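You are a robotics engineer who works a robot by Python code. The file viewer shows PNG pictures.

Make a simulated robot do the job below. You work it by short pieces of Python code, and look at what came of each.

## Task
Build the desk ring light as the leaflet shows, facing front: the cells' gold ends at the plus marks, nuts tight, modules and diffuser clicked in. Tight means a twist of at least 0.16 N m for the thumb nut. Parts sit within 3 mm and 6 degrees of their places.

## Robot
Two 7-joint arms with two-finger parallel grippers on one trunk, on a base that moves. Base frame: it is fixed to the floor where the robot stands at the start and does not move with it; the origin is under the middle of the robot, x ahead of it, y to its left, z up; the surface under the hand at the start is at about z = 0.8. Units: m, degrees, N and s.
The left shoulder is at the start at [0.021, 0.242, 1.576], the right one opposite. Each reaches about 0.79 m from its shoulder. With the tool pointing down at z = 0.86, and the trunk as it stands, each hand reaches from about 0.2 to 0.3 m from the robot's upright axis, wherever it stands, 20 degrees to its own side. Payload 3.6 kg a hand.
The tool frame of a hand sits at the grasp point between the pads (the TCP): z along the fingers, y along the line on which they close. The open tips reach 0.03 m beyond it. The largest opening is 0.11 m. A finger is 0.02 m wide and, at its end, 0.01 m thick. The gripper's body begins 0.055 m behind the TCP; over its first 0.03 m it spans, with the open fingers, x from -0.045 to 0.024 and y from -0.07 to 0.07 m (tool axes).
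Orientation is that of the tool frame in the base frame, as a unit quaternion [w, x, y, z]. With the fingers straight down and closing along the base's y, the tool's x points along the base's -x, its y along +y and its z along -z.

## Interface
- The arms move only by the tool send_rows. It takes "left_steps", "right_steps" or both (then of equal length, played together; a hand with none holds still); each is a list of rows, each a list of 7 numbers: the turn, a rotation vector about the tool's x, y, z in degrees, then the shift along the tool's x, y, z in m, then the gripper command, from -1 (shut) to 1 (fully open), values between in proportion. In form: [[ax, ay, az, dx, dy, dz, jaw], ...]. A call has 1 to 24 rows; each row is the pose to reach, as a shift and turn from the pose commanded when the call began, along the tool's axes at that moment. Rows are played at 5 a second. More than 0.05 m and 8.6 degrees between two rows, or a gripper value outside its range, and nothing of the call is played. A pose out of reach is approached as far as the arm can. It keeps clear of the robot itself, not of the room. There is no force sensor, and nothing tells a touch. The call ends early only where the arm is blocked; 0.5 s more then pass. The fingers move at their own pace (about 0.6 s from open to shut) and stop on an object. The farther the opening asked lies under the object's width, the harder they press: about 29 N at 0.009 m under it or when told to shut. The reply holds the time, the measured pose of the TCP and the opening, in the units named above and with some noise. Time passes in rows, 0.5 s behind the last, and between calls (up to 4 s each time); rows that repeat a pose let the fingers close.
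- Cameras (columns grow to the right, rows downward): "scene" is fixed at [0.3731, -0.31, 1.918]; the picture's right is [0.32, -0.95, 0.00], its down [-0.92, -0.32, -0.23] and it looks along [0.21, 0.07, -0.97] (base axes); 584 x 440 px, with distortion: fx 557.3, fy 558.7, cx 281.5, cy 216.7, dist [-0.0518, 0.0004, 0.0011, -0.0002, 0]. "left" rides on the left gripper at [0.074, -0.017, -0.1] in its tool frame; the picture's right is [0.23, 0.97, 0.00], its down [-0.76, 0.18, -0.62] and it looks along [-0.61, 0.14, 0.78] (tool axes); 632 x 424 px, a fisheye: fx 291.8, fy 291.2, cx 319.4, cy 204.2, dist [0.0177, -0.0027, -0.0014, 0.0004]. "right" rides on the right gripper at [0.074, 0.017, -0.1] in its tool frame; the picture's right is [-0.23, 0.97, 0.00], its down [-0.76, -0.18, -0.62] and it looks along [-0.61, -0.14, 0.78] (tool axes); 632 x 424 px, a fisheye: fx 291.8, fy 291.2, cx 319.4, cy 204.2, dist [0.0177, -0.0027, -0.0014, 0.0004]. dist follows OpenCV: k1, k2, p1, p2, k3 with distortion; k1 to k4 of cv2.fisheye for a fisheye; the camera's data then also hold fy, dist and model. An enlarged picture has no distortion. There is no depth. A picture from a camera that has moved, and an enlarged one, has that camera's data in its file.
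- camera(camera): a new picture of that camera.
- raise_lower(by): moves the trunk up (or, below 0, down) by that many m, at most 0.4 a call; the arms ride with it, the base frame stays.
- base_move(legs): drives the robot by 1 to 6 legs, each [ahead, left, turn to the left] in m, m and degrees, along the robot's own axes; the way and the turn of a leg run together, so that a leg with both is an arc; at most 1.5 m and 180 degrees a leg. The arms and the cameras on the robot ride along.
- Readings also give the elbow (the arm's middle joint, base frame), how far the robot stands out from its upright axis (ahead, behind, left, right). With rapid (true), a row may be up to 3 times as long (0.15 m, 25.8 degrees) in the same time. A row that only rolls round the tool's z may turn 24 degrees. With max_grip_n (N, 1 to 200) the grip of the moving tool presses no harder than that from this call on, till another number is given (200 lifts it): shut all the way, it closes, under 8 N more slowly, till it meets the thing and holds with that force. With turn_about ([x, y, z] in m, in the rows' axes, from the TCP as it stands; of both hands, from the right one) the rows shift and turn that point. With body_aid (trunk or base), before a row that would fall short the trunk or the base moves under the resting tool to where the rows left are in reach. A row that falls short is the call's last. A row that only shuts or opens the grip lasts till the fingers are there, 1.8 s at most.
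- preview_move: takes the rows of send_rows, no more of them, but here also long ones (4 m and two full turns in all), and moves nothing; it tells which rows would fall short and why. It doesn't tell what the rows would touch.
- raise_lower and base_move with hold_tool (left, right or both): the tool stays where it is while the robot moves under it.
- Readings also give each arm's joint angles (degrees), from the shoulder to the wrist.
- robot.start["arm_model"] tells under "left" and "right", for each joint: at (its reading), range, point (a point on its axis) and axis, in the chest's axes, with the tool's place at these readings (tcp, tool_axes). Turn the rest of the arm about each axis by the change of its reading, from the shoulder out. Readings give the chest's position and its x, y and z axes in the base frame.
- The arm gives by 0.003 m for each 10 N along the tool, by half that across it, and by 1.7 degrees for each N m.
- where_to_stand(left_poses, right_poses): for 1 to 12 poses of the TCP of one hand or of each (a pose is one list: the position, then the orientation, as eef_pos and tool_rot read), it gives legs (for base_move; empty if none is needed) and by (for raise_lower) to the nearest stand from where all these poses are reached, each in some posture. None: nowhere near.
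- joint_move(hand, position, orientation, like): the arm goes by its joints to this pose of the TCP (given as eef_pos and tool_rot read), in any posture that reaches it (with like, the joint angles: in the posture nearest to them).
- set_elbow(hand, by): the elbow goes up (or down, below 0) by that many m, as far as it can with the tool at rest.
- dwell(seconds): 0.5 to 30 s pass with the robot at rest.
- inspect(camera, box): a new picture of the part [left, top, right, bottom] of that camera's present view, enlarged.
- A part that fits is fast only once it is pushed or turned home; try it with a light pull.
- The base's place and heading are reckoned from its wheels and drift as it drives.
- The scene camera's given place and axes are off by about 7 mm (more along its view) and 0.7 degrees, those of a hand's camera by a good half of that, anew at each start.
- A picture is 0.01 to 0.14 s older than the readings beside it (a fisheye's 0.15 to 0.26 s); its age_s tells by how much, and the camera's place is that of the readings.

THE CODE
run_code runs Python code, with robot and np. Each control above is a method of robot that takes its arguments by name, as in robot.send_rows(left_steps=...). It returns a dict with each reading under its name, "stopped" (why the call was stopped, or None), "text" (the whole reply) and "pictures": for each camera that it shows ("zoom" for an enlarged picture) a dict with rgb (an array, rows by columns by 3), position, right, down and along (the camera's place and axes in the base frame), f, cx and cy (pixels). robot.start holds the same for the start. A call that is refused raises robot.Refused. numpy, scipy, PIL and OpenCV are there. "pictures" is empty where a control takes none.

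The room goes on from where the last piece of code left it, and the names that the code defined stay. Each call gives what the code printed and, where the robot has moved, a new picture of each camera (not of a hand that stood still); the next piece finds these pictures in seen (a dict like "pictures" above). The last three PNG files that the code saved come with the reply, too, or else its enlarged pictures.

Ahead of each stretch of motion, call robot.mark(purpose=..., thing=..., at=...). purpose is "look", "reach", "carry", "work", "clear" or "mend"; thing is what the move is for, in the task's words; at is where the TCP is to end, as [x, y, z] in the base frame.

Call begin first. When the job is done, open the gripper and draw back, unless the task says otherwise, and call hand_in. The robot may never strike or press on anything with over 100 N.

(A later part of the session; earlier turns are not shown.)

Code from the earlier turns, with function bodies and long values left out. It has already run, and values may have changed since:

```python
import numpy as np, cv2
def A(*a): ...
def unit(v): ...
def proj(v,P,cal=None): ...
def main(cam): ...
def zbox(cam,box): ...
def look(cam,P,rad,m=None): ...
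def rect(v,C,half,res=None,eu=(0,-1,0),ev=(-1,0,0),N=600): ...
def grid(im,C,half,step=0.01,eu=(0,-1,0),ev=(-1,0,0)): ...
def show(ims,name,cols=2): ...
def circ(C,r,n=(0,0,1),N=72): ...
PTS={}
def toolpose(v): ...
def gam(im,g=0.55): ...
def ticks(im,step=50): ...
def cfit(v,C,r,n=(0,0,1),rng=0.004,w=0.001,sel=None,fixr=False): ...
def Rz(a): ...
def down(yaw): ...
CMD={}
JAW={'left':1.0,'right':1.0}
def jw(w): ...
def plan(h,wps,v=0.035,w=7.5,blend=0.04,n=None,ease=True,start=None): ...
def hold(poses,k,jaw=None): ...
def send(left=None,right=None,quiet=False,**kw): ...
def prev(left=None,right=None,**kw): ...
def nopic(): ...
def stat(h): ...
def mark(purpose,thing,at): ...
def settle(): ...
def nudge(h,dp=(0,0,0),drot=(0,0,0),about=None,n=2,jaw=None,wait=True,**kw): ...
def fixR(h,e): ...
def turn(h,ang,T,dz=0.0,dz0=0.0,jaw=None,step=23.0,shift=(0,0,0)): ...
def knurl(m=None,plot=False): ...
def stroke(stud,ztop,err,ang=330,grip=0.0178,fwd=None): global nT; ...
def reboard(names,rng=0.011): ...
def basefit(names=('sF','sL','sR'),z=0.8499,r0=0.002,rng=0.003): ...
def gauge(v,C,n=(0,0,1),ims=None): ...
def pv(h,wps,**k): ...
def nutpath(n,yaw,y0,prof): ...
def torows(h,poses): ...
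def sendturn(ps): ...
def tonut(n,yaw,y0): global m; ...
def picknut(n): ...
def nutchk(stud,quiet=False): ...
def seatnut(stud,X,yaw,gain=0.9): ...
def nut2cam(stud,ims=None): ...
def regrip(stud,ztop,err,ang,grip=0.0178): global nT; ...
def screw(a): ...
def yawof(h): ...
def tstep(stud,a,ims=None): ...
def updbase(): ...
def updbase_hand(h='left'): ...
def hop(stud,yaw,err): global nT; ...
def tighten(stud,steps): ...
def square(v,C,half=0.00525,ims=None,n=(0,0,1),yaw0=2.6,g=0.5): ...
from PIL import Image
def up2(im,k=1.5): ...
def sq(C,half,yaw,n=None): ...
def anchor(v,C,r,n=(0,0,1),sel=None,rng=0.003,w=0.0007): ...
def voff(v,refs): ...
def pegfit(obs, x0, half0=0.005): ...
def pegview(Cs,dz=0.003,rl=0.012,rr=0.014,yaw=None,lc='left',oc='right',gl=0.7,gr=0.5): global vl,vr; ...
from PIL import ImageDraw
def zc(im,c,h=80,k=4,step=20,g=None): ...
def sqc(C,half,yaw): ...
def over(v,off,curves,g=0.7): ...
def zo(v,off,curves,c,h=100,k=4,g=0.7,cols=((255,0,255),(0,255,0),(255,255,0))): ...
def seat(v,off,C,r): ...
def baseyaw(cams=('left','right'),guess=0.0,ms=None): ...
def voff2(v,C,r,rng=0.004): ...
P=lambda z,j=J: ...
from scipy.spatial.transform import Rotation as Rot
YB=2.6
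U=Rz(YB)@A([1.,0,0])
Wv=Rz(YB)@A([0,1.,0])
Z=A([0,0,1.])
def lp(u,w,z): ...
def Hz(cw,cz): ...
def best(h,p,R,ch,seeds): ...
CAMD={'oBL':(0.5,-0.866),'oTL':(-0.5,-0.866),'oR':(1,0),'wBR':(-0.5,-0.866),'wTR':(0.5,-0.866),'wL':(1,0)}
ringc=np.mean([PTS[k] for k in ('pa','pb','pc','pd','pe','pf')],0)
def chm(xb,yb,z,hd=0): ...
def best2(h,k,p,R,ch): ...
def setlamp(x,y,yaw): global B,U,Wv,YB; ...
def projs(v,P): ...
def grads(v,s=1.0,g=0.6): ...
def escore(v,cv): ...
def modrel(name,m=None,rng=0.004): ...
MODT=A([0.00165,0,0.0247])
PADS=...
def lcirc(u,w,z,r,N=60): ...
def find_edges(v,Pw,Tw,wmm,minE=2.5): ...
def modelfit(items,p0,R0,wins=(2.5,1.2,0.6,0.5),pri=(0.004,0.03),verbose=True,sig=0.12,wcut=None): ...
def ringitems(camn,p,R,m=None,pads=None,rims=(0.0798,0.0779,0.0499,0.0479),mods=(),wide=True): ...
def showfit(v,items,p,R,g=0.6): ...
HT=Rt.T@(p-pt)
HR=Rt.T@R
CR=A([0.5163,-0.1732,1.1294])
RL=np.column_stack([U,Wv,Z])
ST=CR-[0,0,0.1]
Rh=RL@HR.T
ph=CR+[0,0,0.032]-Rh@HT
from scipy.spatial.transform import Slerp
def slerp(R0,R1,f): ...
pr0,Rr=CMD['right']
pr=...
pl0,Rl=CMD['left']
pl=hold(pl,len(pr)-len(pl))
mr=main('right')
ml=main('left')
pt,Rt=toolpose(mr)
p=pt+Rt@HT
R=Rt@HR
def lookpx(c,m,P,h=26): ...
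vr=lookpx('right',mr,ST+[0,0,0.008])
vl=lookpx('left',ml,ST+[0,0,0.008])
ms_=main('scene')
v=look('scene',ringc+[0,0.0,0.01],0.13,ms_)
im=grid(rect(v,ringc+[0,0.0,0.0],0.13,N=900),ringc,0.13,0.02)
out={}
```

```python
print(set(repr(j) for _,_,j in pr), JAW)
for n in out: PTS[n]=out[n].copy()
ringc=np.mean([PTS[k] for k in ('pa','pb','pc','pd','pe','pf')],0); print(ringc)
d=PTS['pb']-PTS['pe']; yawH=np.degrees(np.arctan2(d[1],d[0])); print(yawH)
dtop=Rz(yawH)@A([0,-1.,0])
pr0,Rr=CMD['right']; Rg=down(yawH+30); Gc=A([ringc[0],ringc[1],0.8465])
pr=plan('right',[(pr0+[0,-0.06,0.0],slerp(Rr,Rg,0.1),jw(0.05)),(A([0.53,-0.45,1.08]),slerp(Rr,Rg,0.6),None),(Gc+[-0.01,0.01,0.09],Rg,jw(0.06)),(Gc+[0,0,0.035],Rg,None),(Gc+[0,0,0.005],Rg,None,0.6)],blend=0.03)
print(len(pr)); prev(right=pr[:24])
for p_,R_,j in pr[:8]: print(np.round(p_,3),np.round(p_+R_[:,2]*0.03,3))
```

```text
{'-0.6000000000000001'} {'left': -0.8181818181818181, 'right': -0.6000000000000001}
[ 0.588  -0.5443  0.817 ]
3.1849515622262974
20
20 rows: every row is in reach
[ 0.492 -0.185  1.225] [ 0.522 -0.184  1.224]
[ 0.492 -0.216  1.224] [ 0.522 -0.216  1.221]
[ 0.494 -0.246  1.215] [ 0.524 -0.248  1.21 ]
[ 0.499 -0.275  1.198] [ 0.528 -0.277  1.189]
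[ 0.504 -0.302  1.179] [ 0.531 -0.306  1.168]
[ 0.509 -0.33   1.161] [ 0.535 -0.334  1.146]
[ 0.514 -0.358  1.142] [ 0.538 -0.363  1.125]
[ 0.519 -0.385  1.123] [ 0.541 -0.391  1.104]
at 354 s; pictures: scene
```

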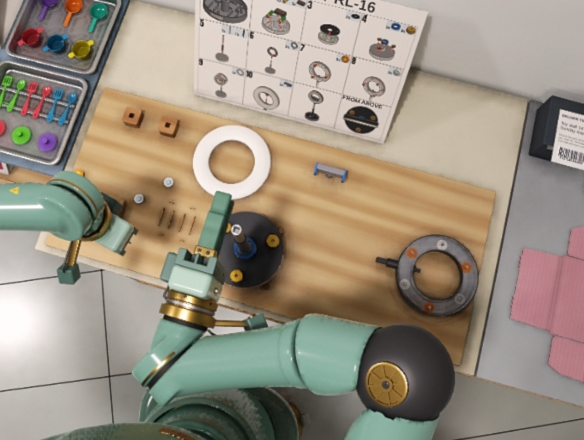

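```python
pr=plan('right',[(pr0+[0,-0.06,0.0],slerp(Rr,Rg,0.1),jw(0.05)),(A([0.53,-0.45,1.08]),slerp(Rr,Rg,0.6),None),(Gc+[-0.008,0.01,0.09],Rg,jw(0.06)),(Gc+[0,0.002,0.028],Rg,None,0.7)],blend=0.03)
mark('mend','ring head',Gc)
send(right=pr); settle(); mr=main('right')
Rflat=np.column_stack([[0,0,-1.],np.cross(dtop,[0,0,-1.]),dtop]); pflat=A([ringc[0],ringc[1],0.8241])
it,vs=ringitems('right',pflat,Rflat,mr)
p,R=modelfit(it,pflat,Rflat); pt,Rt=toolpose(mr)
print((p-pflat)*1e3,np.degrees(Rot.from_matrix(R@Rflat.T).as_rotvec())); print('ring in tool',Rt.T@(p-pt)*1e3,'world',(p-pt)*1e3)
show([showfit(vs['wide'],it,p,R)],'z'); nopic()
```

```text
right t 358.3 at [ 0.588  -0.544   0.8721] err [-0.  -1.7 -2.4] [ 0.31  0.06 -0.2 ] open 0.0599 q [80.2, 37.3, -108.3, 56.1, 115.8, -72.2, 6.0] elb [0.3388, -0.6003, 1.1971]
oBL:33%/-0.00 oTL:75%/0.04 oR:100%/0.01 wBR:98%/0.08 wTR:91%/0.09 wL:50%/0.03 r80:82%/-0.05 r78:77%/0.00 r50:76%/0.01 r48:75%/-0.01
[ 0.7036 -0.6202 -1.5247] [ 0.0145 -0.1663 -0.1336]
ring in tool [ 0.1205 -1.4947 49.5148] world [  0.6951  -1.0867 -49.5207]
at 359 s; pictures: scene, right, z.png, x.png
```

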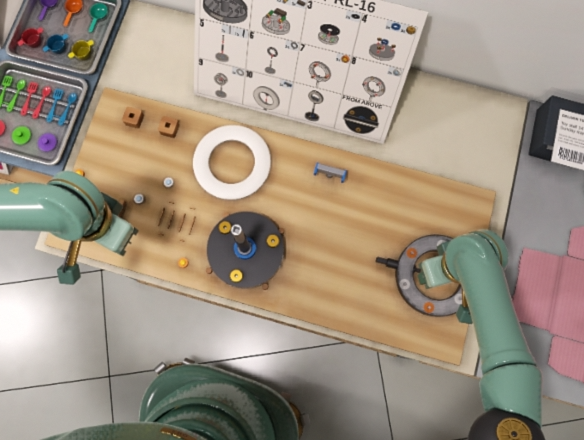

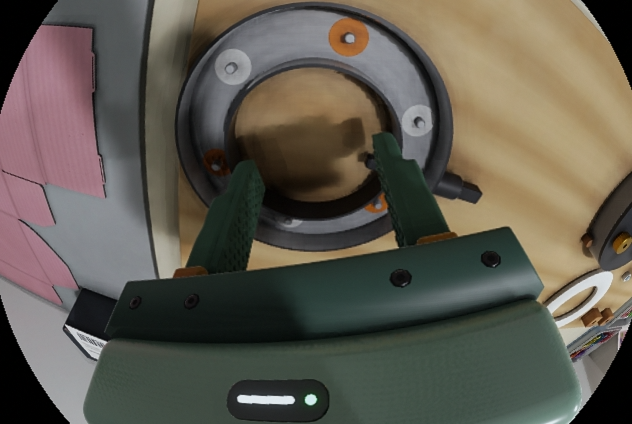

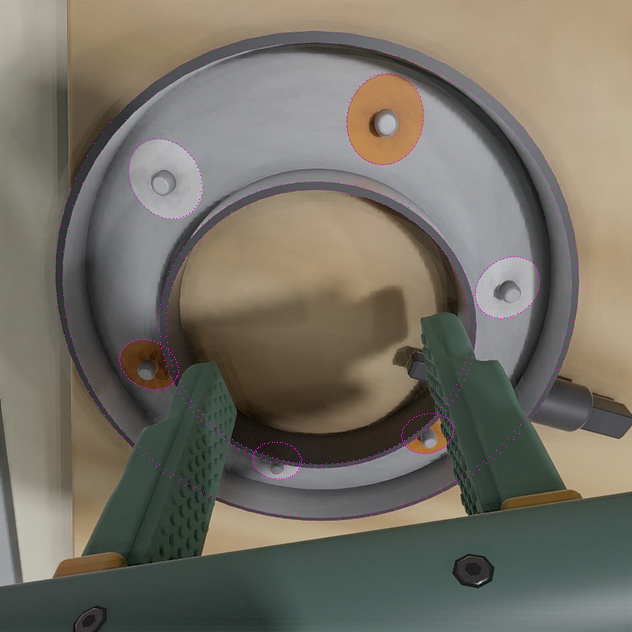

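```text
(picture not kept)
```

```python
pr0,Rr=CMD['right']; d=A([0.0006,-0.001,-0.0272])
mark('reach','ring head',Gc)
send(right=[(pr0+d*[1,1,f],Rr,jw(w_)) for f,w_ in zip((0.3,0.65,0.9,1,1,1),(0.06,0.06,0.066,0.07,0.083,0.083))]); settle()
mr=main('right'); it,vs=ringitems('right',pflat,Rflat,mr)
p,R=modelfit(it,pflat,Rflat); pt,Rt=toolpose(mr); HT=Rt.T@(p-pt); HR=Rt.T@R
print((p-pflat)*1e3,np.degrees(Rot.from_matrix(R@Rflat.T).as_rotvec())); print('ring in tool',HT*1e3)
show([showfit(vs['wide'],it,p,R)],'z'); nopic()
```

```text
right t 364.8 at [ 0.5892 -0.5437  0.8479] err [ 0.6 -0.4  0.6] [ 0.45  0.12 -0.09] open 0.0763 q [76.4, 34.6, -106.8, 50.3, 115.5, -70.0, 2.1] elb [0.3386, -0.5868, 1.1807]
oBL:50%/0.04 oTL:51%/0.05 oR:100%/0.00 wBR:83%/0.06 wTR:95%/0.08 wL:38%/-0.01 r80:60%/-0.09 r78:54%/-0.00 r50:75%/0.01 r48:75%/-0.01
[ 0.5339  0.7814 -0.3091] [-0.0146 -0.0049 -0.072 ]
ring in tool [ 0.6552  0.2146 24.0938]
at 367 s; pictures: scene, right, z.png, x.png
```

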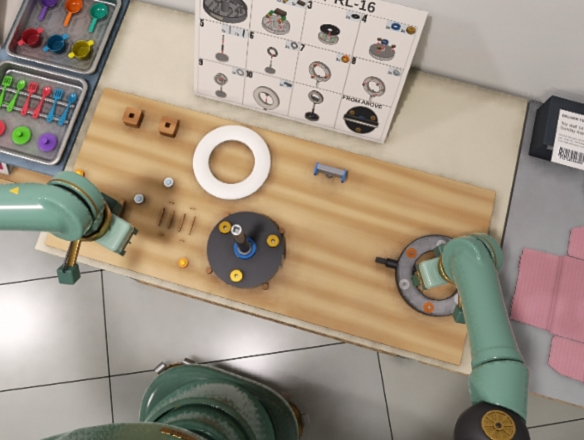

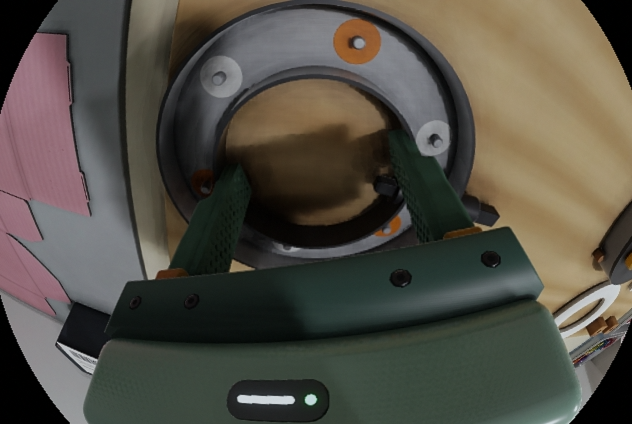

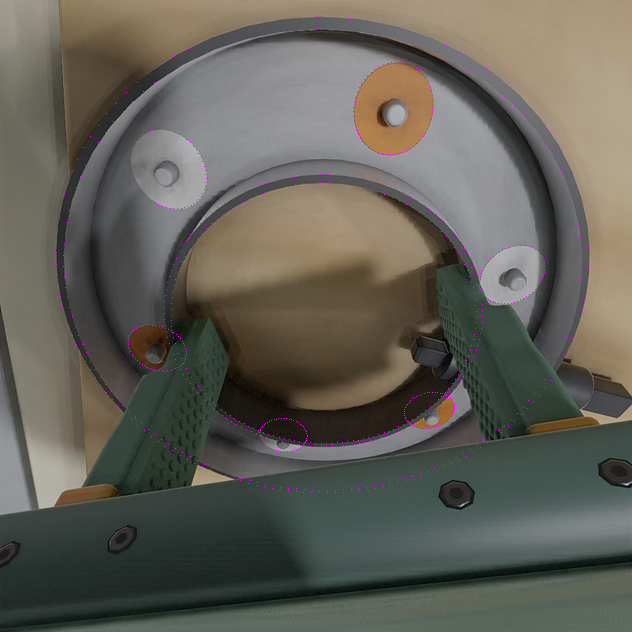

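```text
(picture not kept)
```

```python
pr0,Rr=CMD['right']
mark('carry','ring head',list(pr0+[0,0,0.016]))
send(right=[(pr0+[0,0,z],Rr,jw(0.087)) for z in (0.0,0.005,0.011,0.016)]); settle()
mr=main('right'); pt,Rt=toolpose(mr); p=pt+Rt@HT; R=Rt@HR
show([showfit(mr,it,p,R)],'z')
it,vs=ringitems('right',p,R,mr)
p,R=modelfit(it,p,R); HT2=Rt.T@(p-pt); HR2=Rt.T@R
print('ring in tool',HT2*1e3,np.degrees(Rot.from_matrix(HR.T@HR2).as_rotvec()))
show([showfit(vs['wide'],it,p,R)],'z'); nopic()
```

```text
right t 373.0 at [ 0.589  -0.5446  0.8627] err [ 0.4 -1.3 -0.6] [ 0.39  0.04 -0.21] open 0.0772 q [78.3, 36.4, -106.9, 53.7, 115.3, -71.5, 4.3] elb [0.3383, -0.5965, 1.1887]
oBL:50%/-0.04 oTL:53%/0.07 oR:100%/0.02 wBR:83%/0.05 wTR:98%/0.07 wL:36%/0.00 r80:61%/-0.06 r78:54%/-0.00 r50:72%/0.01 r48:79%/-0.01
ring in tool [ 0.6554  0.1259 24.113 ] [0.0311 0.0147 0.0093]
at 375 s; pictures: scene, right, z.png, x.png
```

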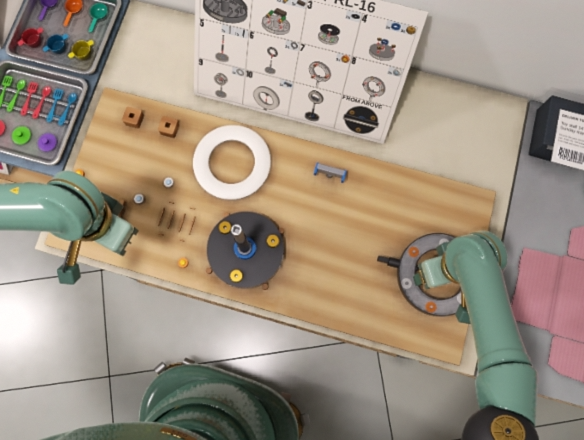

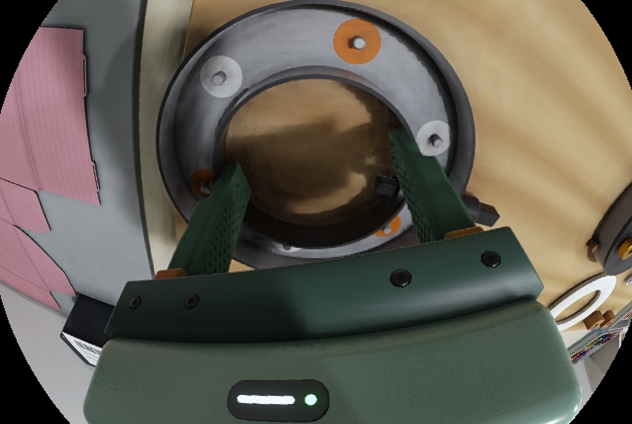

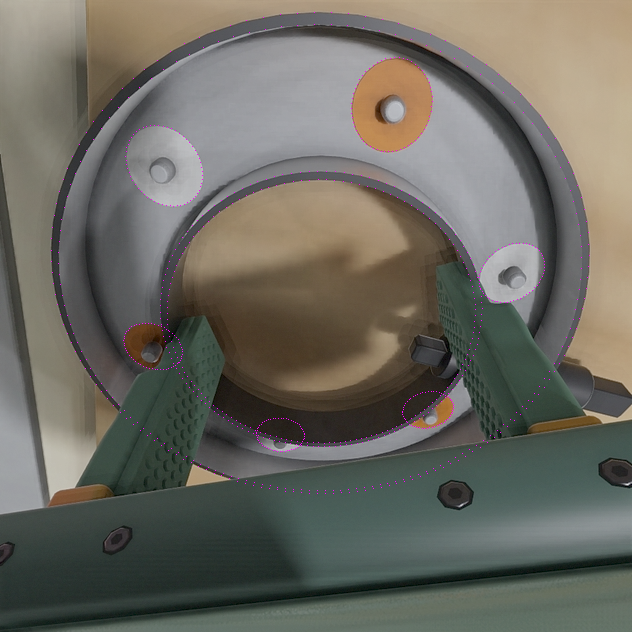

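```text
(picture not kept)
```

```python
HT,HR=HT2,HR2
Rh=RL@HR.T; ph=CR+[0,0.001,0.033]-Rh@HT; print(ph,np.round(Rh,3))
pr0,Rr=CMD['right']
pr=plan('right',[(pr0+[0,0,0.03],None,None,0.7),(A([0.535,-0.50,1.04]),slerp(Rr,Rh,0.55),None),(A([0.497,-0.31,1.175]),slerp(Rr,Rh,0.97),None),(ph+[0,-0.02,0.018],Rh,None),(ph,Rh,None,0.5)],blend=0.03,v=0.032)
print(len(pr))
for p_,R_,j in pr[::2]:
    tip=p_+R_@(HT+HR@A([0,0,-0.12]))
    print(np.round(p_,3),'tip',np.round(tip,3),'d post %.3f'%np.linalg.norm((tip-ST)[:2]))
r=robot.preview_move(right_steps=torows('right',pr[:24])); print(r['text'][:200])
if 'every row is in reach' in r['text'] and len(pr)<=24:
    mark('carry','ring head',ph); send(right=pr); settle()
    mr=main('right'); ml=main('left')
    vr=lookpx('right',mr,ST+[0,0,0.008]); vl=lookpx('left',ml,ST+[0,0,0.008])
    show([ticks(gam(vr['rgb'],0.6)),ticks(gam(vl['rgb'],0.6))],'z'); nopic()
```

```text
[ 0.4922 -0.1726  1.1624] [[ 0.042  0.015  0.999]
 [-0.865 -0.5    0.044]
 [ 0.5   -0.866 -0.008]]
25
[ 0.589 -0.543  0.871] tip [ 0.581 -0.424  0.845] d post 0.259
[ 0.583 -0.539  0.907] tip [ 0.57  -0.422  0.875] d post 0.255
[ 0.572 -0.53   0.94 ] tip [ 0.548 -0.421  0.889] d post 0.250
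[ 0.56  -0.52   0.973] tip [ 0.531 -0.424  0.903] d post 0.251
[ 0.548 -0.51   1.005] tip [ 0.518 -0.429  0.918] d post 0.256
[ 0.536 -0.497  1.038] tip [ 0.51  -0.433  0.937] d post 0.260
[ 0.526 -0.453  1.073] tip [ 0.507 -0.406  0.962] d post 0.233
[ 0.516 -0.403  1.109] tip [ 0.508 -0.373  0.99 ] d post 0.200
[ 0.506 -0.353  1.144] tip [ 0.512 -0.338  1.023] d post 0.165
[ 0.497 -0.301  1.173] tip [ 0.516 -0.297  1.052] d post 0.124
[ 0.494 -0.24   1.178] tip [ 0.516 -0.238  1.058] d post 0.065
[ 0.492 -0.188  1.175] tip [ 0.516 -0.187  1.055] d post 0.014
[ 0.492 -0.173  1.162] tip [ 0.516 -0.172  1.042] d post 0.001
every row is in reach
at 377 s; pictures: scene
```

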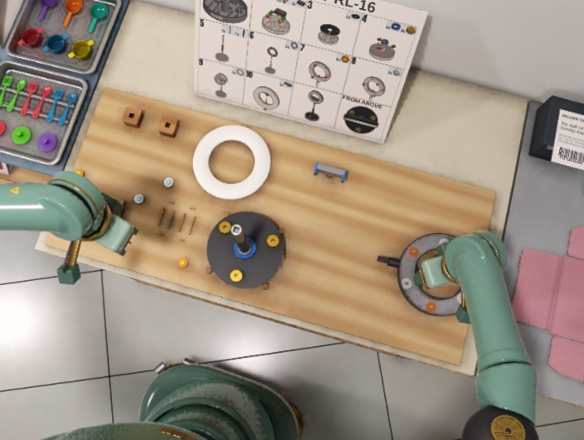

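```python
pr=plan('right',[(pr0+[0,0,0.03],None,None,0.7),(A([0.535,-0.50,1.04]),slerp(Rr,Rh,0.55),None),(A([0.497,-0.31,1.175]),slerp(Rr,Rh,0.97),None),(ph+[0,-0.02,0.018],Rh,None),(ph,Rh,None,0.5)],blend=0.03,n=24)
mark('carry','ring head',ph); send(right=pr); settle()
mr=main('right'); ml=main('left')
vr=lookpx('right',mr,ST+[0,0,0.008]); vl=lookpx('left',ml,ST+[0,0,0.008])
show([ticks(gam(vr['rgb'],0.6)),ticks(gam(vl['rgb'],0.6))],'z'); nopic()
```

```text
right t 382.7 at [ 0.4926 -0.1751  1.1609] err [ 0.4 -2.5 -1.5] [ 0.26  0.05 -0.26] open 0.0772 q [91.0, 7.0, -109.3, 120.4, 53.0, -147.2, 46.3] elb [0.3947, -0.4454, 1.2462]
at 384 s; pictures: scene, right, z.png, x.png
```

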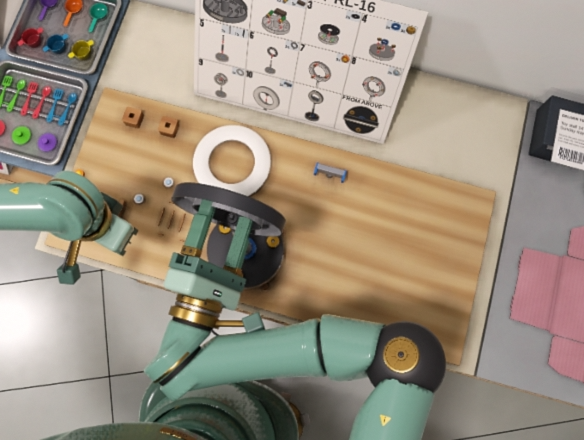

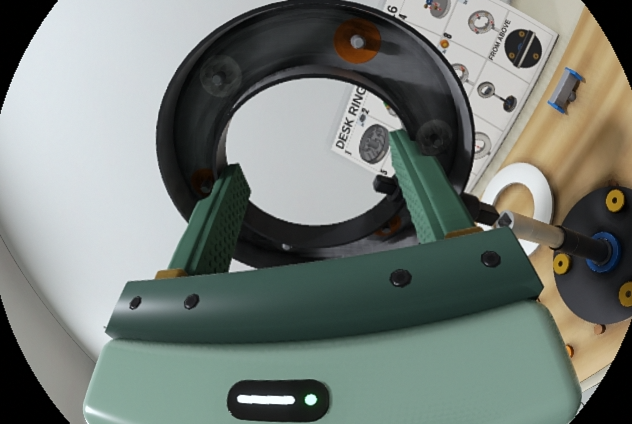

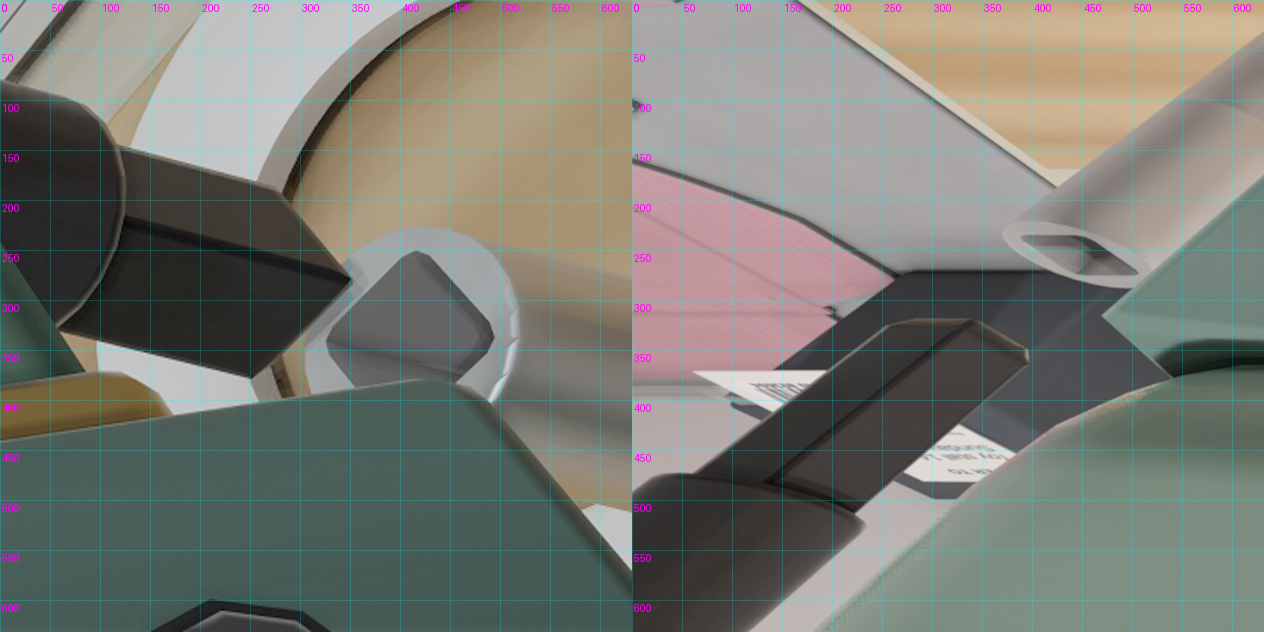

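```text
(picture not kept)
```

```python
def voff3(v,C,r):
    items=[('c',v,circ(A([0,0,0.]),r,N=72),np.cross([0,0,1.],circ(A([0,0,0.]),1.,N=72)),5)]
    p,R=modelfit(items,C,np.eye(3),wins=(3,1.5,0.7,0.4),pri=(0.002,1e-4)); return p-C
ol=voff2(vl,ST,0.0084,rng=0.008); orr=voff2(vr,ST,0.0084); print(ol*1e3,orr*1e3)
x,res=pegfit([(vr,orr,(1,-1),(275,187)),(vr,orr,(-1,-1),(352,280)),(vr,orr,(-1,1),(252,378)),(vl,ol,(-1,-1),(255,323)),(vl,ol,(-1,1),(343,319)),(vl,ol,(1,1),(399,355))],list(ST+[0,0,0.012])+[YB])
e=x[:3]-ST; print(e*1e3,x[3],x[4]*1e3,res)
pt,Rt=toolpose(mr); p=pt+Rt@HT; R=Rt@HR
print('by grip: tip',np.round((p+R@A([0,0,-0.12])-ST-orr)*1e3,1),np.round(np.degrees(Rot.from_matrix(RL.T@R).as_rotvec()),2))
tipc=p+R@A([0,0,-0.12])
cv=[sqc(ST,0.0052,2.97),sqc(x[:3],0.005,x[3]),circ(ST,0.0084)]
show([zo(vr,orr,cv+[sqc(tipc-orr,0.005,YB)],(370,300),170,2,0.6,cols=((255,0,255),(0,255,0),(255,255,0),(0,128,255))),zo(vl,ol,cv,(390,290),160,2,0.6)],'z'); nopic()
```

```text
inl 0.63
  inl 0.57
[ 3.4237 -1.0091  0.    ] [-1.2903 -0.9781  0.    ]
[ 0.2902 -1.6295 13.406 ] 1.51186601485057 4.923761186964151 [ 2.  -0.6  0.8  0.4 -0.4  1.8  6.1 -1.5 -6.1  3.4  1.2  4.9]
by grip: tip [ 1.7 -0.1 11.6] [ 0.26  0.04 -0.25]
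at 384 s; pictures: z.png, x.png
```

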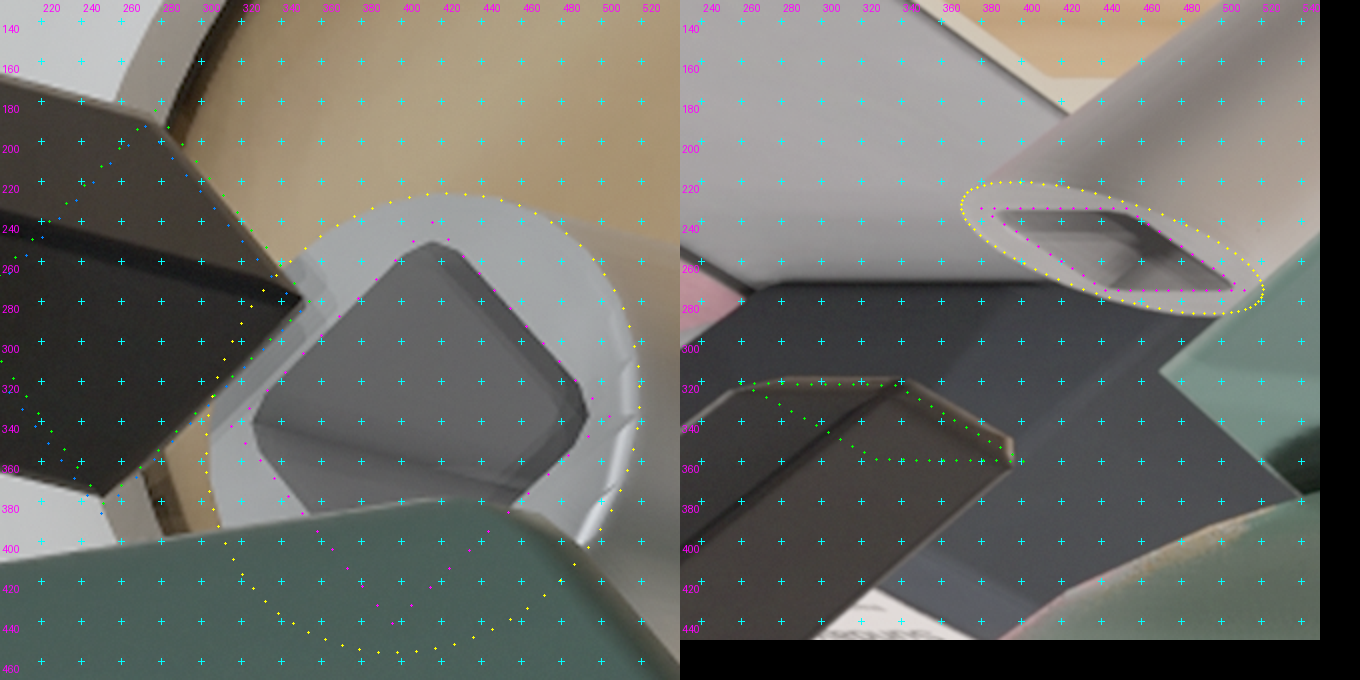

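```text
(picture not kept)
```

```python
mark('carry','ring head',list(CMD['right'][0]+[0,0.0014,-0.01]))
nudge('right',(-0.0003,0.0013,-0.0102),(-0.2,0,0.3),about=CMD['right'][0]+U*0.024-[0,0,0.12],n=3); settle(); stat('right')
mr=main('right'); ml=main('left')
vr=lookpx('right',mr,ST+[0,0,0.003],22); vl=lookpx('left',ml,ST+[0,0,0.003],22)
ol=voff2(vl,ST,0.0084,rng=0.008); orr=voff2(vr,ST,0.0084); print(ol*1e3,orr*1e3)
show([ticks(gam(vr['rgb'],0.6)),ticks(gam(vl['rgb'],0.6))],'z'); nopic()
```

```text
right t 386.7 at [ 0.4923 -0.1743  1.1516] err [ 0.4 -3.3 -0.6] [ 0.45  0.2  -0.05] open 0.0772 q [90.6, 6.8, -110.9, 119.8, 51.3, -145.9, 46.6] elb [0.3964, -0.4479, 1.2433]
  inl 0.52
  inl 0.35
[ 3.437  -0.9925  0.    ] [-1.3007 -1.1417  0.    ]
at 387 s; pictures: scene, right, z.png, x.png
```

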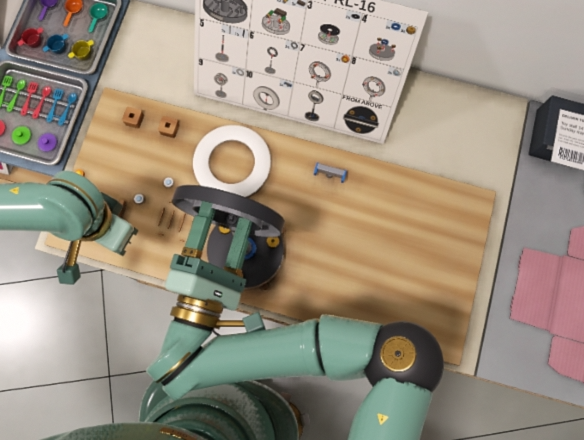

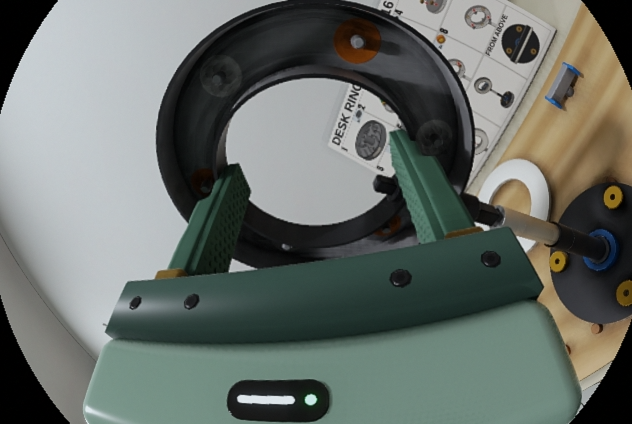

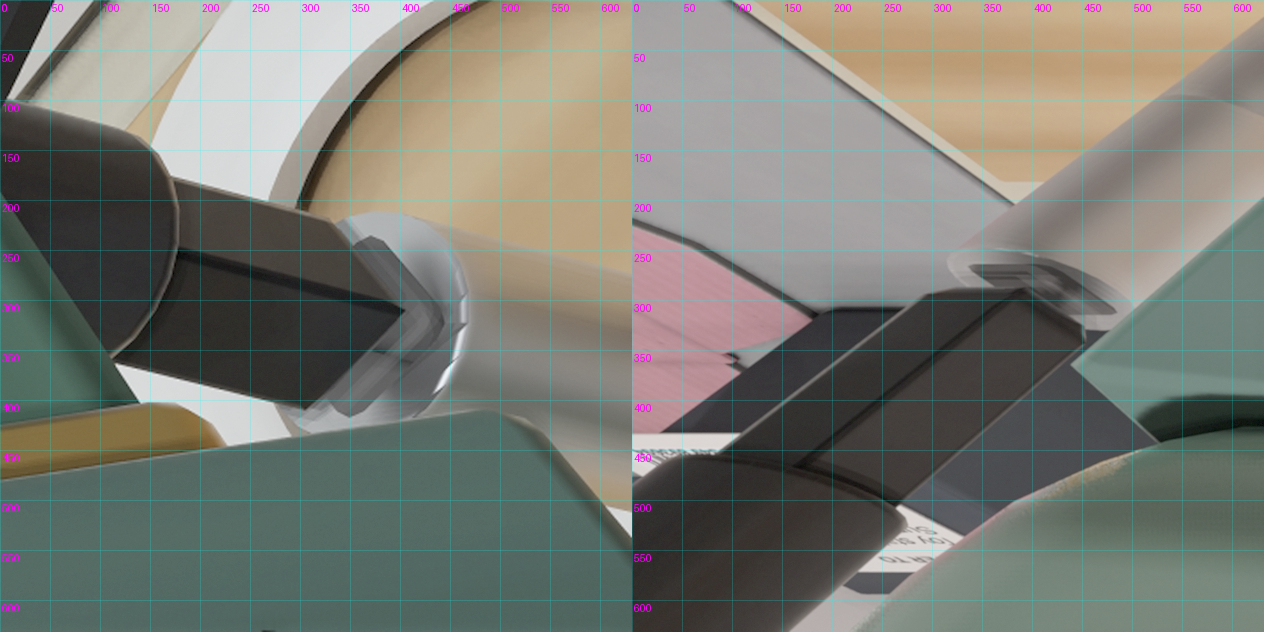

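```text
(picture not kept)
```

```python
x,res=pegfit([(vr,orr,(1,-1),(331,217)),(vr,orr,(-1,-1),(407,311)),(vr,orr,(-1,1),(305,411)),(vl,ol,(-1,-1),(300,292)),(vl,ol,(-1,1),(392,288)),(vl,ol,(1,1),(455,330))],list(ST+[0,0,0.003])+[YB])
e=x[:3]-ST; print(e*1e3,x[3],x[4]*1e3,res)
cv=[sqc(ST,0.0052,2.97),sqc(x[:3],0.005,x[3]),circ(ST,0.0084)]
show([zo(vr,orr,cv,(370,320),130,3,0.6),zo(vl,ol,cv,(390,290),130,3,0.6)],'z'); nopic()
```

```text
[ 0.1732 -0.0797  3.2592] 1.9865538213368603 4.869979614247078 [ 1.2  2.3  0.1  1.1  2.4 -1.2  1.  -2.3 -3.3  2.6  3.7  7.8]
at 387 s; pictures: z.png, x.png
```

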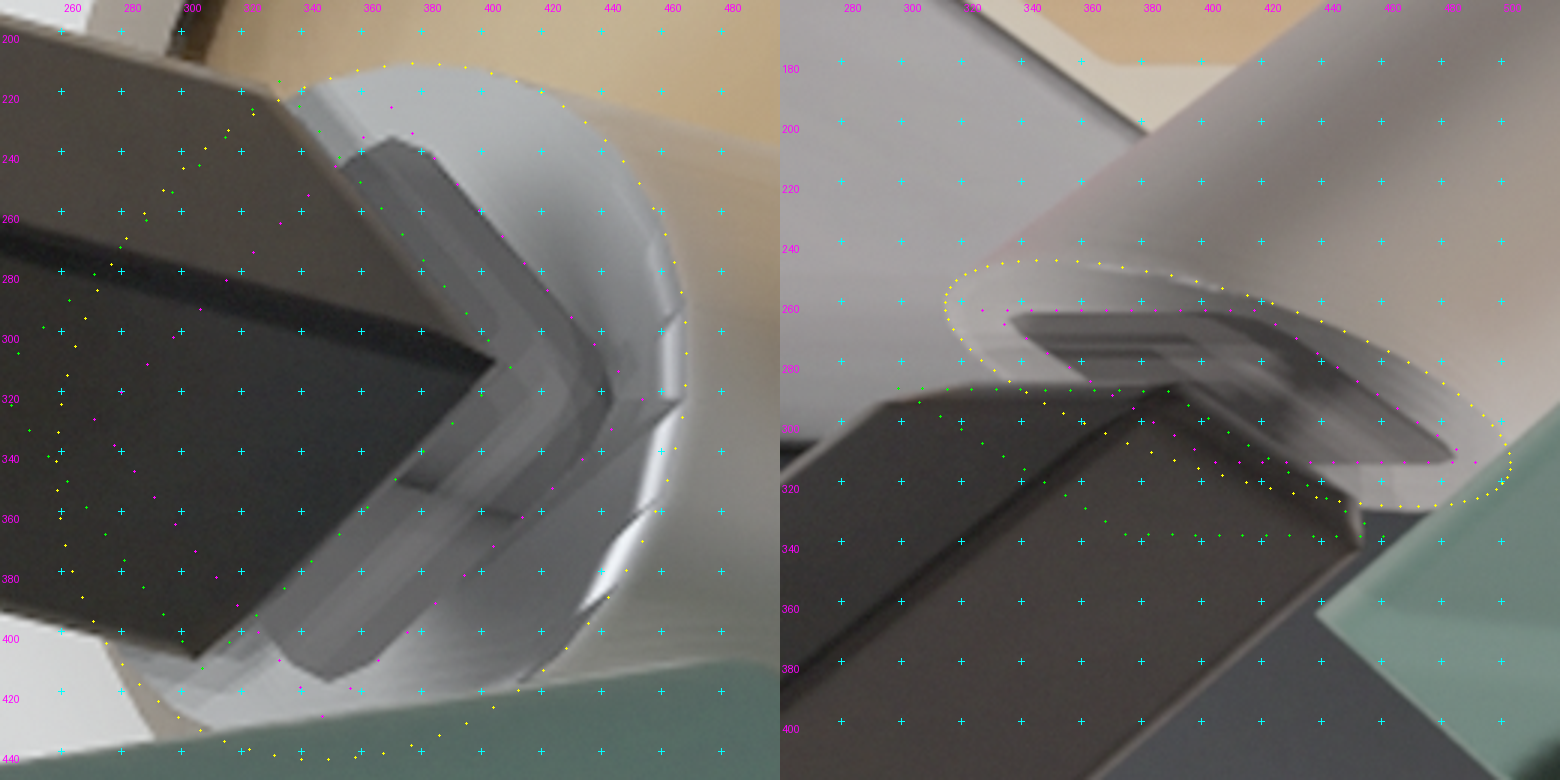

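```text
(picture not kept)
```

```python
pr0,Rr=CMD['right']; J=JAW['right']
mark('work','ring head',list(pr0-[0,0,0.0235]))
send(right=[(pr0+[-0.0001,0,-z],Rr,J) for z in (0.002,0.0045,0.007)]); settle()
mr=main('right'); ml=main('left')
vr=lookpx('right',mr,ST+[0,0,0.003],22); vl=lookpx('left',ml,ST+[0,0,0.003],22)
show([ticks(gam(vr['rgb'],0.6)),ticks(gam(vl['rgb'],0.6))],'z'); nopic()
```

```text
right t 388.5 at [ 0.4923 -0.1729  1.1454] err [ 0.5 -1.9  0.3] [ 0.55  0.03 -0.04] open 0.0772 q [89.8, 6.5, -111.6, 119.2, 50.4, -145.8, 47.0] elb [0.3988, -0.4422, 1.2382]
at 390 s; pictures: scene, right, z.png, x.png
```

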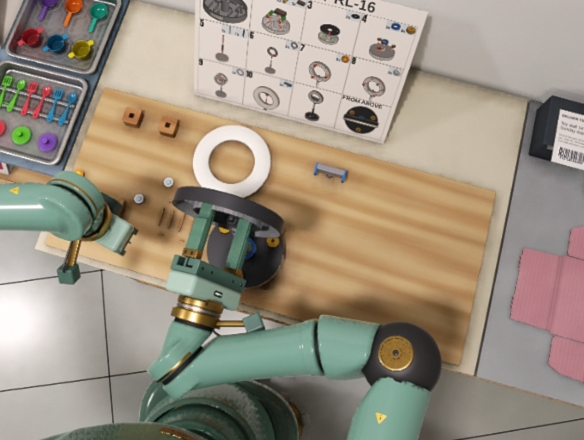

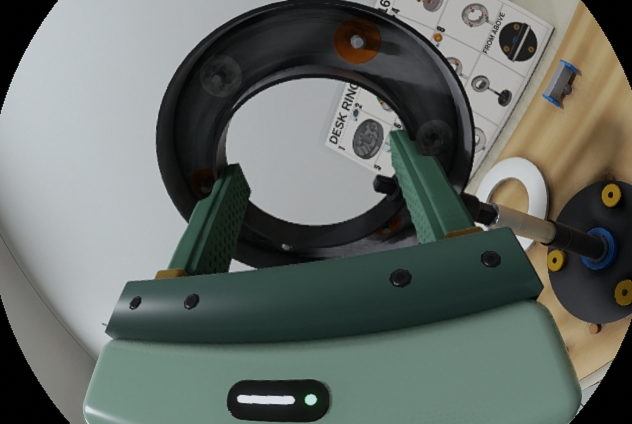

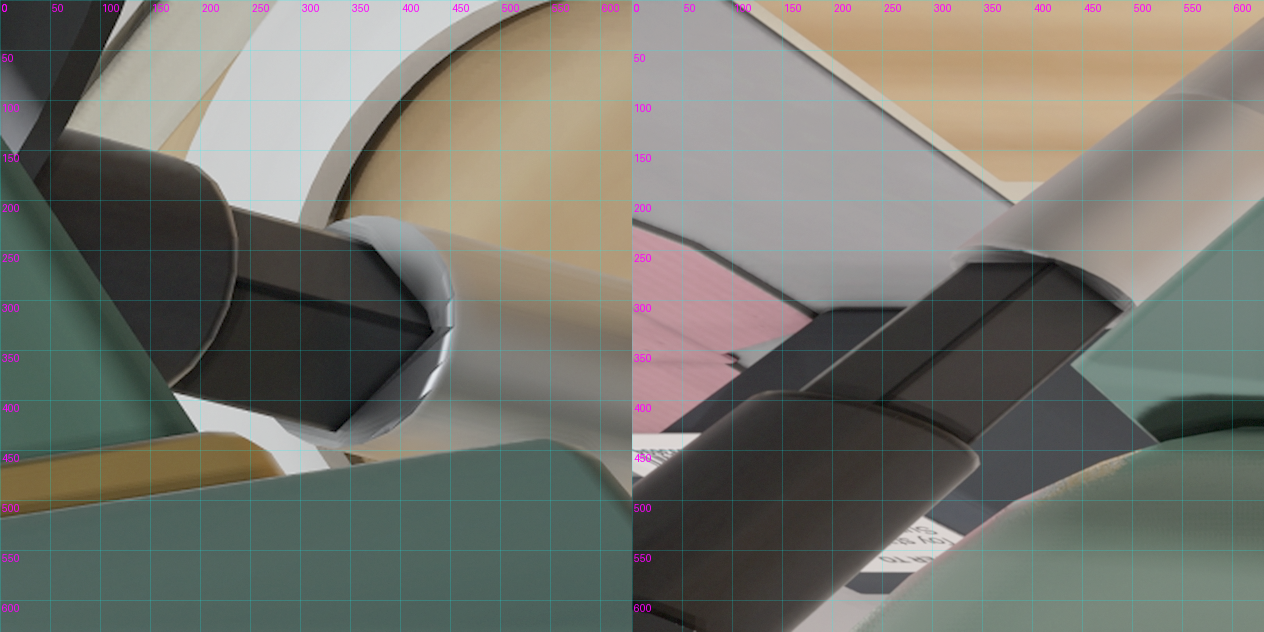

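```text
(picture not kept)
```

```python
pr0,Rr=CMD['right']; J=JAW['right']
P=lambda z,j=J:(A([pr0[0],pr0[1]-0.0005,z]),Rr,j)
send(right=[P(z) for z in (1.141,1.136,1.131,1.1275,1.1255)]); settle()
mr=main('right'); ml=main('left')
vr=lookpx('right',mr,ST+[0,0,0.003],22); vl=lookpx('left',ml,ST+[0,0,0.003],22)
pt,Rt=toolpose(mr); p=pt+Rt@HT; R=Rt@HR
print('ring',np.round((p-CR)*1e3,1),np.round(np.degrees(Rot.from_matrix(RL.T@R).as_rotvec()),2))
show([ticks(gam(vr['rgb'],0.6)),ticks(gam(vl['rgb'],0.6))],'z'); nopic()
```

```text
right t 393.0 at [ 0.493  -0.1729  1.1272] err [ 1.2 -1.4  1.7] [ 0.44 -0.23  0.03] open 0.0772 q [88.0, 6.0, -113.7, 117.5, 47.8, -145.2, 47.9] elb [0.3968, -0.4403, 1.2269]
ring [ 0.9  0.8 -2.1] [ 0.19 -0.24  0.33]
at 394 s; pictures: scene, right, z.png, x.png
```

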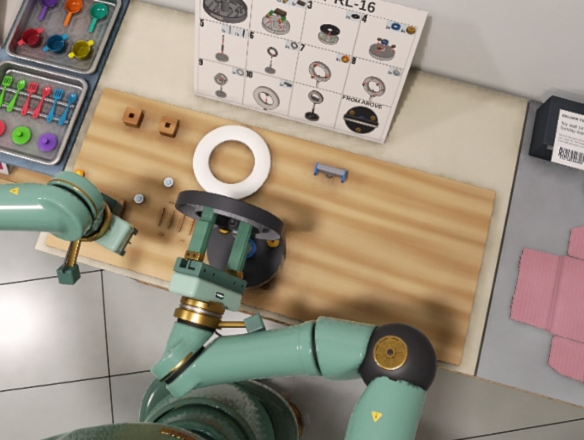

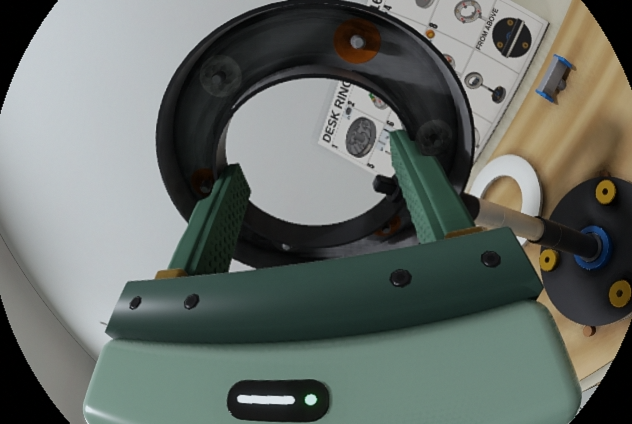

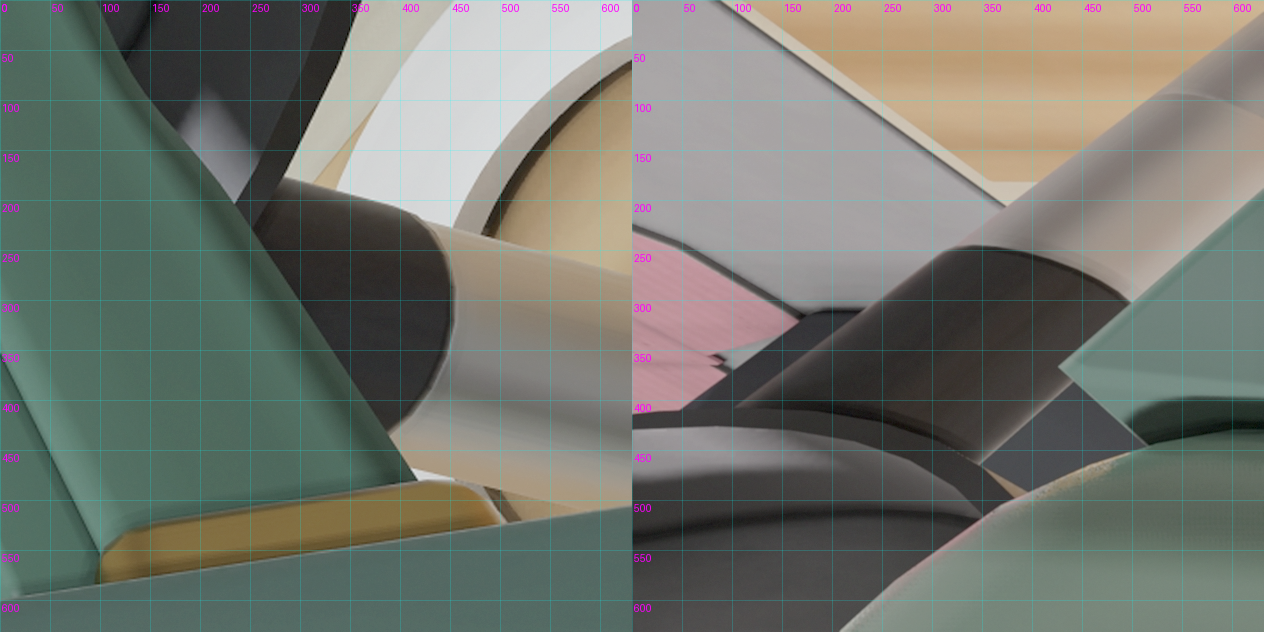

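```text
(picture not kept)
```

```python
pt,Rt=toolpose(mr); op=0.0772
Cf=pt+Rt@A([0,-op/2,-0.005]); v=look('right',Cf,0.055,mr)
im=rect(v,Cf,0.05,eu=tuple(Rt[:,0]),ev=tuple(Rt[:,2]),N=700)
I=Image.fromarray(gam(A(im).astype(np.uint8),0.7)); d=ImageDraw.Draw(I)
for x_ in (-0.01,0,0.01): d.line([350+x_*7000,0,350+x_*7000,700],fill=(255,0,255))
for z_ in (0.03,0,-0.03,-0.055): d.line([0,350+(z_+0.005)*7000,700,350+(z_+0.005)*7000],fill=(255,255,0))
show([np.array(I),v['rgb']],'z'); nopic()
```

```text
at 396 s; pictures: z.png, x.png
```

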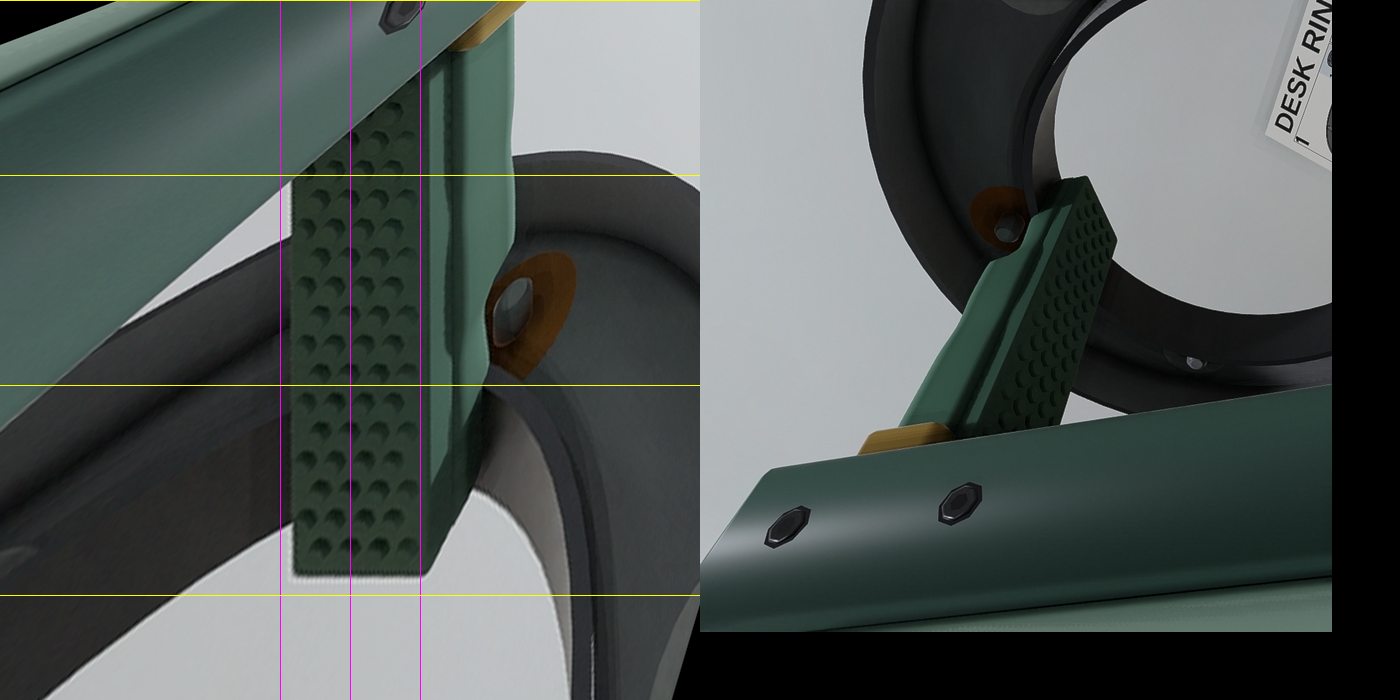

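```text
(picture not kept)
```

```python
def modpose(k,ub,T=None,Rr=None,pr=None):
    """left tool pose that holds the module's bottom at u=ub over peg k"""
    T=MODT if T is None else T; Rr=RL if Rr is None else Rr; pr=CR if pr is None else pr
    cw,cz=CAMD[k]; x=unit(Rr[:,1]*cw+Rr[:,2]*cz); Rt=np.column_stack([x,np.cross(Rr[:,0],x),Rr[:,0]])
    return pr+Rr@A([ub-0.0082,*PADS[k]])-Rt@T,Rt
pr0,Rr=CMD['right']; pr0=A([pr0[0],pr0[1],1.128]); Rb=down(182.6)
rel=[(pr0,Rr,JAW['right']),(pr0,Rr,jw(0.066)),(pr0,Rr,jw(0.058))]
pr=plan('right',[(pr0-U*0.036,Rr,jw(0.058),0.7),(lp(-0.066,0,0.03),slerp(Rr,Rb,0.1),None),(lp(-0.052,0,0.105),slerp(Rr,Rb,0.55),jw(0.08)),(lp(0.0,0.002,0.135),slerp(Rr,Rb,0.92),jw(0.11)),(lp(0.031,0.002,0.115),Rb,None),(lp(0.029,0.002,0.033),Rb,None,0.7)],blend=0.02,start=(pr0,Rr,jw(0.058)))
print(len(pr))
for p_,R_,j in pr:
    op=(j+1)/2*0.11
    pts=[p_+R_@A([sx*0.01,sy*(op/2+t_),z_]) for sx in (-1,1) for sy in (-1,1) for t_ in (0,0.01) for z_ in (0.03,0,-0.03)]+[p_+R_@A([x_,y_,-0.055]) for x_ in (-0.045,0.024) for y_ in (-0.07,0,0.07)]
    L=(A(pts)-CR)@RL; rr_=np.hypot(L[:,1],L[:,2]); d=np.hypot(np.maximum(np.abs(L[:,0])-0.01,0),np.maximum(np.maximum(rr_-0.08,0.048-rr_),0))
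    print(np.round((p_-CR)@RL*1e3),'clear %.1f'%(d.min()*1e3))
prev(right=(rel+pr)[:24])
```

```text
Traceback (most recent call last):
  File "code174", line 9, in <module>
    pr=plan('right',[(pr0-U*0.036,Rr,jw(0.058),0.7),(lp(-0.066,0,0.03),slerp(Rr,Rb,0.1),None),(lp(-0.052,0,0.105),slerp(Rr,Rb,0.55),jw(0.08)),(lp(0.0,0.002,0.135),slerp(Rr,Rb,0.92),jw(0.11)),(lp(0.031,0.002,0.115),Rb,None),(lp(0.029,0.002,0.033),Rb,None,0.7)],blend=0.02,start=(pr0,Rr,jw(0.058)))
ValueError: too many values to unpack (expected 2)
at 396 s; pictures: none, as the robot has not moved
```

```python
def clearance(ps,skip=0):
    out=[]
    for p_,R_,j in ps:
        op=(j+1)/2*0.11
        pts=[p_+R_@A([sx*0.01,sy*(op/2+t_),z_]) for sx in (-1,1) for sy in (-1,1) for t_ in (0,0.01) for z_ in (0.03,0.015,0,-0.015,-0.03,-0.045)]+[p_+R_@A([x_,y_,-0.055]) for x_ in (-0.045,-0.01,0.024) for y_ in (-0.07,-0.035,0,0.035,0.07)]+[p_+R_@A([0.09,0,-0.085])]
        L=(A(pts)-CR)@RL; rr_=np.hypot(L[:,1],L[:,2]); d=np.hypot(np.maximum(np.abs(L[:,0])-0.01,0),np.maximum(np.maximum(rr_-0.08,0.048-rr_),0))
        out.append(round(d.min()*1e3))
    return out
pr=plan('right',[(pr0-U*0.036,Rr,jw(0.058),0.7),(lp(-0.066,0,0.03),slerp(Rr,Rb,0.1),None),(lp(-0.052,0,0.105),slerp(Rr,Rb,0.55),jw(0.08)),(lp(0.0,0.002,0.135),slerp(Rr,Rb,0.92),jw(0.11)),(lp(0.031,0.002,0.115),Rb,None),(lp(0.029,0.002,0.033),Rb,None,0.7)],blend=0.02,start=(pr0,Rr))
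print(len(pr),clearance(pr)); print([round((j+1)*55) for _,_,j in pr])
prev(right=(pr)[:24])
```

```text
21 [0, 12, 21, 20, 16, 14, 13, 17, 23, 22, 18, 13, 15, 21, 27, 28, 18, 10, 10, 9, 9]
[81, 65, 58, 59, 62, 66, 69, 72, 76, 80, 85, 90, 95, 101, 107, 110, 110, 110, 110, 110, 110]
21 rows: right hand would fall short: row 3, 4, 5 (row 3: the arm would meet the robot's body; short by 0.013 m and 3.0 degrees; another posture of the arm reaches the last pose; with body_aid the robot looks for a place from which the rows are in reach)
at 399 s; pictures: scene
```

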